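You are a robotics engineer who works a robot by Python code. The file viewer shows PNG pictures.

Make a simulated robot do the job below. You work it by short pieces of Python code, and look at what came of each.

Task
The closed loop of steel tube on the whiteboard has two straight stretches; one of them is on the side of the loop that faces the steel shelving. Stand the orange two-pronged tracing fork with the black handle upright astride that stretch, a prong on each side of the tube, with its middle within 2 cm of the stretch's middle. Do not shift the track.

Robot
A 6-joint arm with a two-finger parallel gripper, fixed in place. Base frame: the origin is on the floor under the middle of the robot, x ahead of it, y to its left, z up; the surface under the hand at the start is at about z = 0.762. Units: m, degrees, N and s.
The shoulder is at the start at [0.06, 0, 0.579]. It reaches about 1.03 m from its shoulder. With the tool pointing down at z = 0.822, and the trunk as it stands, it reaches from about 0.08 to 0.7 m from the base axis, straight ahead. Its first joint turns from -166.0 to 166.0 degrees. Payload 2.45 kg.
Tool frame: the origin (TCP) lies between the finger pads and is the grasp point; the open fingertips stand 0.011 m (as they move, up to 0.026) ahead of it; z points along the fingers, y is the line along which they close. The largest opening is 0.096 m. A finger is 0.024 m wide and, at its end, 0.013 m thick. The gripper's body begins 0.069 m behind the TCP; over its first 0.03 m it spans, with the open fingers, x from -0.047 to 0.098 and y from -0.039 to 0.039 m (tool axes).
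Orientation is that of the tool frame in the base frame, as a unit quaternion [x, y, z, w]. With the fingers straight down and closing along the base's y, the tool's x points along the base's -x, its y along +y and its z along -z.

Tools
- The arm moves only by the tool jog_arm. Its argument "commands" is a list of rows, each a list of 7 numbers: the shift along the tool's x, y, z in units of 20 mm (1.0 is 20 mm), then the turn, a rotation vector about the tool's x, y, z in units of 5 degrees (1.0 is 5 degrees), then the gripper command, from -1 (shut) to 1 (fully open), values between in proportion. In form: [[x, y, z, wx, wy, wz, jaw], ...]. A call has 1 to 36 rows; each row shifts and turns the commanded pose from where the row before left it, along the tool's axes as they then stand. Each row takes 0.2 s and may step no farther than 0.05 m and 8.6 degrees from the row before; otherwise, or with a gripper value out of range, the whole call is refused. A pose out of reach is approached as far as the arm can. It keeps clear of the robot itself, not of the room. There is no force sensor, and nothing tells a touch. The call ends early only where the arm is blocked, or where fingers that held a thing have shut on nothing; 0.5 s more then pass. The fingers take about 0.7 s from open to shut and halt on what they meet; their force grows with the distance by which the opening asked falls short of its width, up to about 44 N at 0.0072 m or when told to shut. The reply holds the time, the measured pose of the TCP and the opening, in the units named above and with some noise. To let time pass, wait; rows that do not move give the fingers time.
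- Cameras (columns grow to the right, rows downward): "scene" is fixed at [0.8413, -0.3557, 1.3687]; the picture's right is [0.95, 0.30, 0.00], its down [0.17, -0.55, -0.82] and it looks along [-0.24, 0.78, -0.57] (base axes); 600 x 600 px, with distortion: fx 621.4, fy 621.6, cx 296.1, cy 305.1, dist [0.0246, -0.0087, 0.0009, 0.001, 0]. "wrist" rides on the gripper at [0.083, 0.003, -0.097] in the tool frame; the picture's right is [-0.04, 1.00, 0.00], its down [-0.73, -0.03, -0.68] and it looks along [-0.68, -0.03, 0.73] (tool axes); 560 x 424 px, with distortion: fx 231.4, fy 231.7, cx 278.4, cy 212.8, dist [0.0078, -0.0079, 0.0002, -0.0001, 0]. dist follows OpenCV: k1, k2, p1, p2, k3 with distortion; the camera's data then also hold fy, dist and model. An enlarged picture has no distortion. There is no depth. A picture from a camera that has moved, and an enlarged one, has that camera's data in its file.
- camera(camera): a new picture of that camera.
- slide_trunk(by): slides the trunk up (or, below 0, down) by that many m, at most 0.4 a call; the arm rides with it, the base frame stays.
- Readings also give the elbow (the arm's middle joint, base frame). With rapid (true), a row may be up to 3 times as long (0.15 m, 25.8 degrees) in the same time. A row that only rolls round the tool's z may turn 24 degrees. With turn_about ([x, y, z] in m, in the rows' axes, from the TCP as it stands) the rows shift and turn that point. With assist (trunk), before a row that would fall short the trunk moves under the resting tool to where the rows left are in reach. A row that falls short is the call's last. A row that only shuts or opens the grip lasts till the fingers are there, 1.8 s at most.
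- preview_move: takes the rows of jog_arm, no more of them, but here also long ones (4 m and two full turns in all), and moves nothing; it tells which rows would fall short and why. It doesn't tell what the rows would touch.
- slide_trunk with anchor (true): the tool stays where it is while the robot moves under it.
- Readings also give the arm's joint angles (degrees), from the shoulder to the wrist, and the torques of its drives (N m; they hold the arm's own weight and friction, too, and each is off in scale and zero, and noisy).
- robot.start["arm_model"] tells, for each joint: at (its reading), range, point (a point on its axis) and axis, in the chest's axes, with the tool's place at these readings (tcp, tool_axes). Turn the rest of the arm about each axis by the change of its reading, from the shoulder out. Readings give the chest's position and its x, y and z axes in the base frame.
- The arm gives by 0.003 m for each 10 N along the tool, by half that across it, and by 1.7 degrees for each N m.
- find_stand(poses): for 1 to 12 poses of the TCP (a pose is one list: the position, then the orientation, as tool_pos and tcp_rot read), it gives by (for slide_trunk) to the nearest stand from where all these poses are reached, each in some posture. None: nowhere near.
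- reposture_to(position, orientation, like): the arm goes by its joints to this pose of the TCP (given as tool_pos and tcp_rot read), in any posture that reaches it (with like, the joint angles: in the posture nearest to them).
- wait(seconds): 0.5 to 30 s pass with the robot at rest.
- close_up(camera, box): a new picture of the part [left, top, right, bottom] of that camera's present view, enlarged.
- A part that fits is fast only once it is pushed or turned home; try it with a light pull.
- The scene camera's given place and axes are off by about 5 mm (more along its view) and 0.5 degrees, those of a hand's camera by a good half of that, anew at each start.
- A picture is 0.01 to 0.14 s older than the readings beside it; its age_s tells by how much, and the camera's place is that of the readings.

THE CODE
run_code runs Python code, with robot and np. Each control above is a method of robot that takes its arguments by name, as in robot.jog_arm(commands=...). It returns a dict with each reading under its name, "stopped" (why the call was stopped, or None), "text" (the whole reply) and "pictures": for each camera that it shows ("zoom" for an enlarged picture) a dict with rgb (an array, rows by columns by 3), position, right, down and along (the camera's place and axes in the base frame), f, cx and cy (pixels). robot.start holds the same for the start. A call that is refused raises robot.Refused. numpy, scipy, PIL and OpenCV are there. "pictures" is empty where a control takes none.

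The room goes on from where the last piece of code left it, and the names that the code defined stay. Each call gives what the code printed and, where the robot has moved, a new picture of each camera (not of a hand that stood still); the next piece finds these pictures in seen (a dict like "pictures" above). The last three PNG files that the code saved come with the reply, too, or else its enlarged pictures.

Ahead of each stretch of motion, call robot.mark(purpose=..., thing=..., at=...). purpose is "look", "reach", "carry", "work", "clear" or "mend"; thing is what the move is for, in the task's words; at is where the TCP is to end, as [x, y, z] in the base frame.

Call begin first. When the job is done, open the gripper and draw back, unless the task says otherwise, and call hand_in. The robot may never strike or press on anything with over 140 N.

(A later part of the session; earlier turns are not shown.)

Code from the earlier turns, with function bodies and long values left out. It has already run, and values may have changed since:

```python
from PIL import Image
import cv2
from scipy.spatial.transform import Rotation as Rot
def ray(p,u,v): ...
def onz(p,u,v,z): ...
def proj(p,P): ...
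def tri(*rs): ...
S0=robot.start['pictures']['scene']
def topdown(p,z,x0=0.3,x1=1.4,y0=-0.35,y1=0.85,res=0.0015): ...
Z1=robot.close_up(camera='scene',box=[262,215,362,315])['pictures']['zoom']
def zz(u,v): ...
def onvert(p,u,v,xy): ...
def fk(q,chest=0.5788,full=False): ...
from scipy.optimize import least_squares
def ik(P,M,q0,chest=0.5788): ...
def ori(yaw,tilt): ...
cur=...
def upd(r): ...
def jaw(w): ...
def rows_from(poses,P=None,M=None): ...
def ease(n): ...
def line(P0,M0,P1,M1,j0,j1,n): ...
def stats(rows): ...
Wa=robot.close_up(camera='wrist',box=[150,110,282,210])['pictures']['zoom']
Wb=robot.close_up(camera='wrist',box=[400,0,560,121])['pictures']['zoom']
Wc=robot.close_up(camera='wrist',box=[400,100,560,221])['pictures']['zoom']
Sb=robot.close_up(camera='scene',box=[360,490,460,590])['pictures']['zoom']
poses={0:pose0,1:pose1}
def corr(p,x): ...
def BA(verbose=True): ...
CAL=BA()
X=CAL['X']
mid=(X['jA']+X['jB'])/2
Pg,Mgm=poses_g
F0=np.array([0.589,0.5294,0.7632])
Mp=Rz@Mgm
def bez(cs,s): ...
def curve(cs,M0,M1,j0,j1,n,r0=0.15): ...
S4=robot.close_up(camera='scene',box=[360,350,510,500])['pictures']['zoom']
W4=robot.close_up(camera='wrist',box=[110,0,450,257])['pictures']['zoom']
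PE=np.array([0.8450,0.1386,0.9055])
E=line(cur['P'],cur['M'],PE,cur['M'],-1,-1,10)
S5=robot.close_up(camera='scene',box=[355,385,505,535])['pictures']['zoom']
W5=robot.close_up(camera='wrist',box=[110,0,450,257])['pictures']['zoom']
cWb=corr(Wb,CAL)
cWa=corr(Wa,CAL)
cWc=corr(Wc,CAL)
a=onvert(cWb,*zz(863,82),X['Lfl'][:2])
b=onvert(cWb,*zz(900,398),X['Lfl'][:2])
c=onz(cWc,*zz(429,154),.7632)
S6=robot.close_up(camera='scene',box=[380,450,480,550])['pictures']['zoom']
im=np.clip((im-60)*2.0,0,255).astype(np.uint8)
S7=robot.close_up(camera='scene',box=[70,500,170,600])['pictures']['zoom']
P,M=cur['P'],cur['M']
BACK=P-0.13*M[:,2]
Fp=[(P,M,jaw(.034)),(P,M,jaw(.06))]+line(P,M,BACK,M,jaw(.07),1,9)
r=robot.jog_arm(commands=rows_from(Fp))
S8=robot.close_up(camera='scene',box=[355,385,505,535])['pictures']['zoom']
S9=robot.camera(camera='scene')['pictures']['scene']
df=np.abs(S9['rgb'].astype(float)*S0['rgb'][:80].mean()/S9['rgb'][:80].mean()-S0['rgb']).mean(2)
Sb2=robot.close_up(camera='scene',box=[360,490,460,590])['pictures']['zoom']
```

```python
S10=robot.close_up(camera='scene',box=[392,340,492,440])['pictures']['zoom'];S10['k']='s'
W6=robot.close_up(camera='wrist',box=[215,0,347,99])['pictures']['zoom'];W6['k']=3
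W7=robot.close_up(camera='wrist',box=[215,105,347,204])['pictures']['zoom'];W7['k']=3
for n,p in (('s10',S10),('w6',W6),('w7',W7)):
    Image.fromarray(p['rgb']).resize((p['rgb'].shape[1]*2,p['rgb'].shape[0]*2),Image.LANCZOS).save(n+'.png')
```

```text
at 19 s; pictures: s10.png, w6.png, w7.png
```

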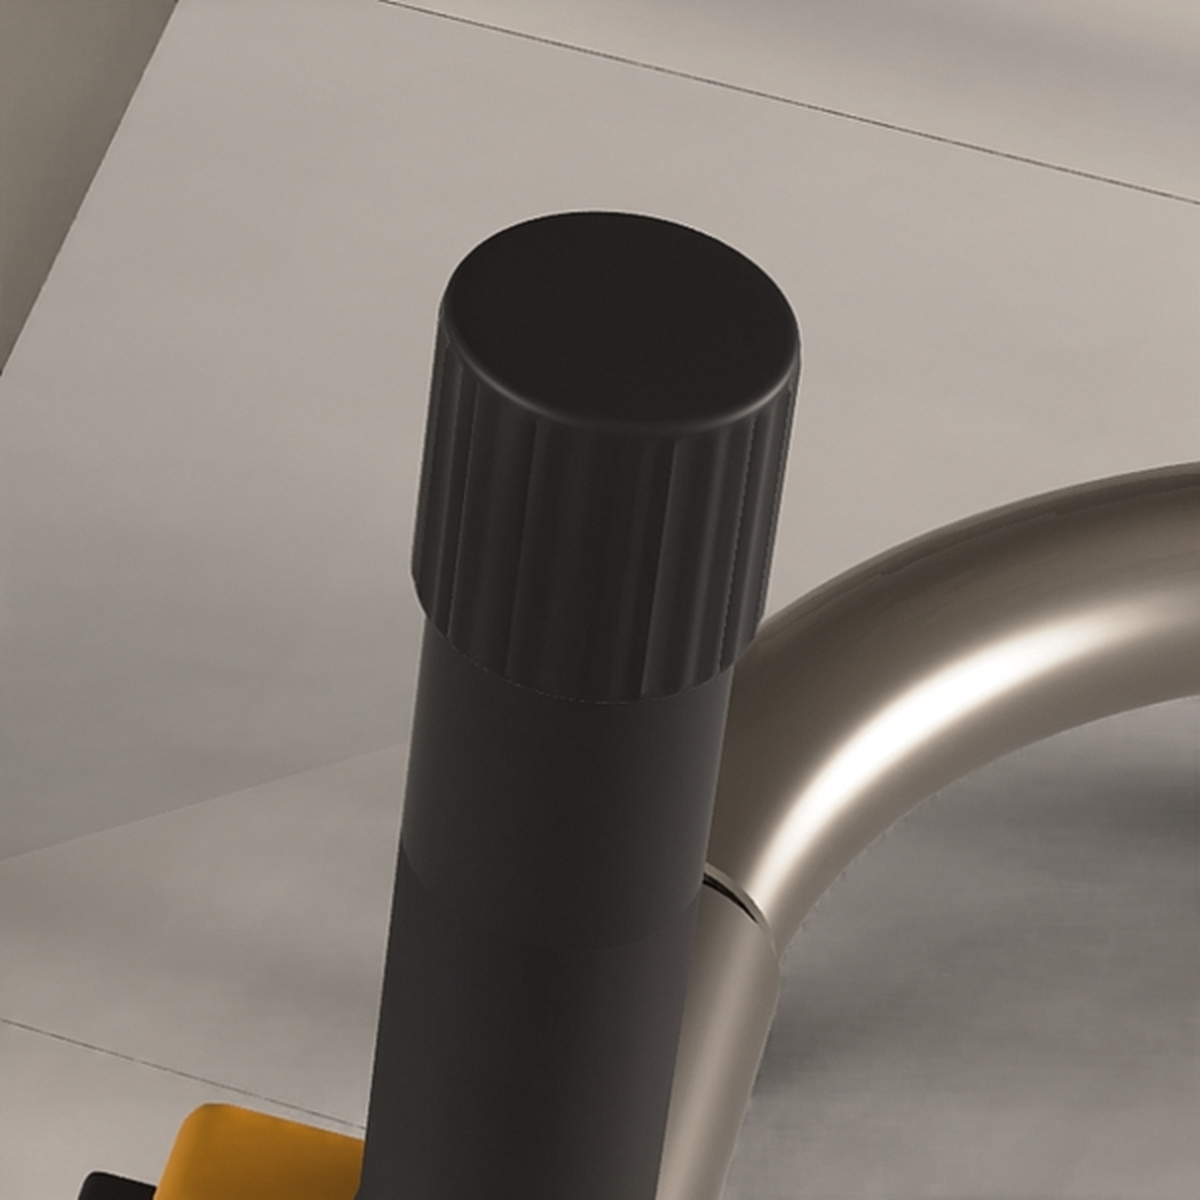

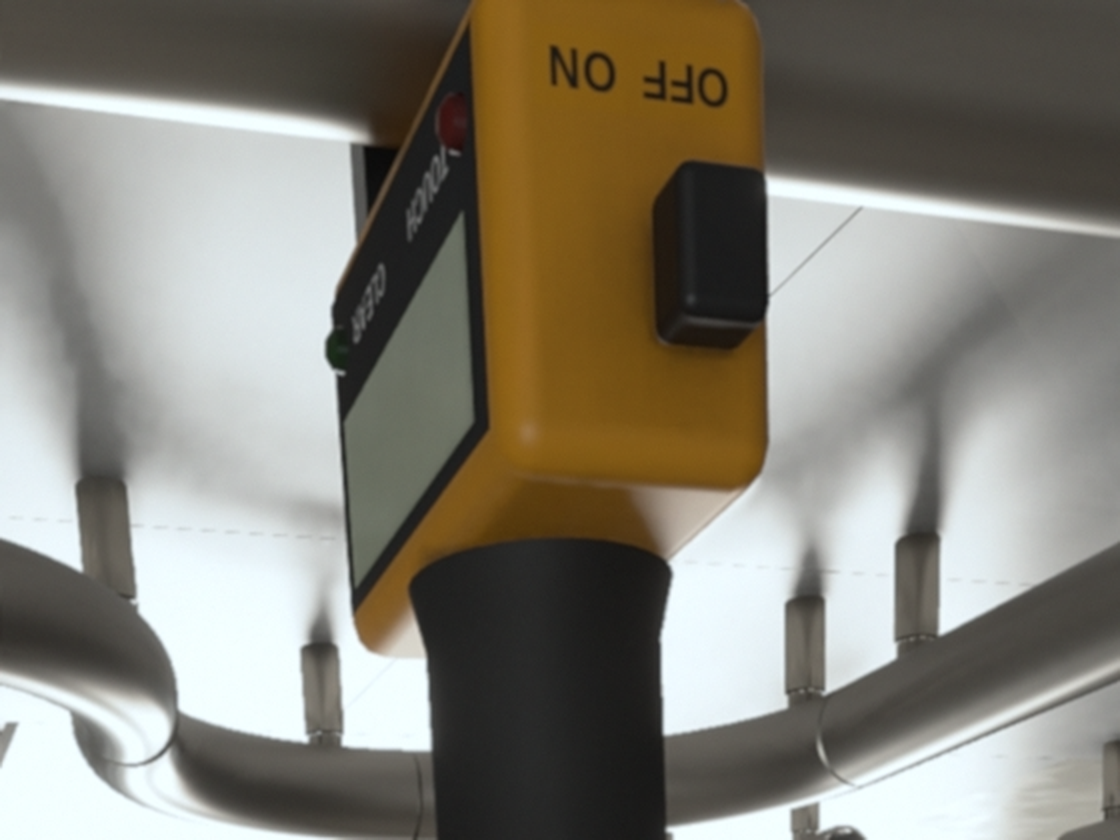

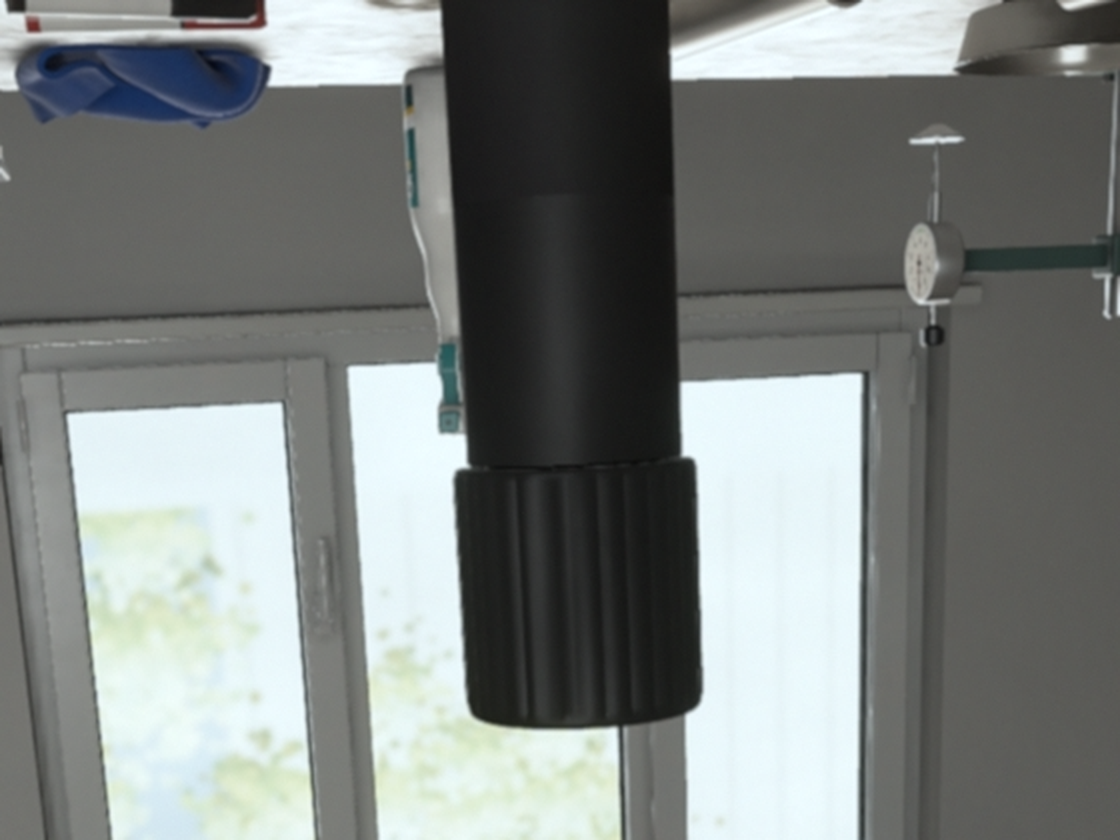

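```python
ob=[('red',S8,417,668),('green',S8,756,765),('d_tl',S8,426,546),('d_bl',S8,418,633),('d_tr',S8,779,643),('d_br',S8,766,730),('Lfl',S8,345,907),('Rfl',S8,723,1020),('top',S10,620,320),
('red',W6,453,121),('green',W6,338,350),('d_tl',W6,474,424),('d_bl',W6,463,210),('d_tr',W6,356,588),('d_br',W6,344,421),('top',W7,585,705)]
def fit(ob):
    def f(v):
        R=Rot.from_rotvec(v[3:]).as_matrix()
        return np.concatenate([(proj(corr(p,CAL),v[:3]+R@(X[n]-F0))-zz(u,w))/p['f']/(.0006 if p['k']=='s' else .003) for n,p,u,w in ob])
    s=least_squares(f,[.842,.139,.773,0,0,-.1]);R=Rot.from_rotvec(s.x[3:])
    print('foot centre',s.x[:3],'rotvec',np.degrees(s.x[3:]),'tilt',np.degrees(np.arccos(R.as_matrix()[2,2])),'rms',np.sqrt(np.mean(s.fun**2)))
    print('offset foot',s.x[:2]-mid[:2],'offset at half height',(s.x[:3]+R.apply([0,0,.1]))[:2]-mid[:2])
fit(ob)
import time;time.sleep(2)
S11=robot.close_up(camera='scene',box=[392,340,492,440])['pictures']['zoom']
print('drift px',cv2.phaseCorrelate(S10['rgb'].mean(2),S11['rgb'].mean(2)))
```

```text
foot centre [0.8434 0.1384 0.7745] rotvec [ 0.2852 -1.684  -5.2993] tilt 1.707342487181403 rms 0.7187151742847664
offset foot [ 0.0011 -0.0005] offset at half height [-0.0018 -0.0009]
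drift px ((0.00436754201570011, 0.0037513809593292535), 0.9669927254762826)
at 19 s; pictures: 058_zoom.png
```

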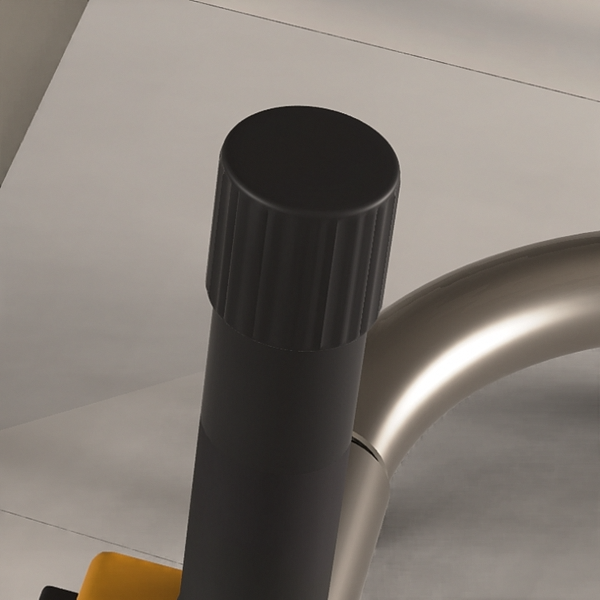

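Request:
hand_in()

```text
Handed in.
```

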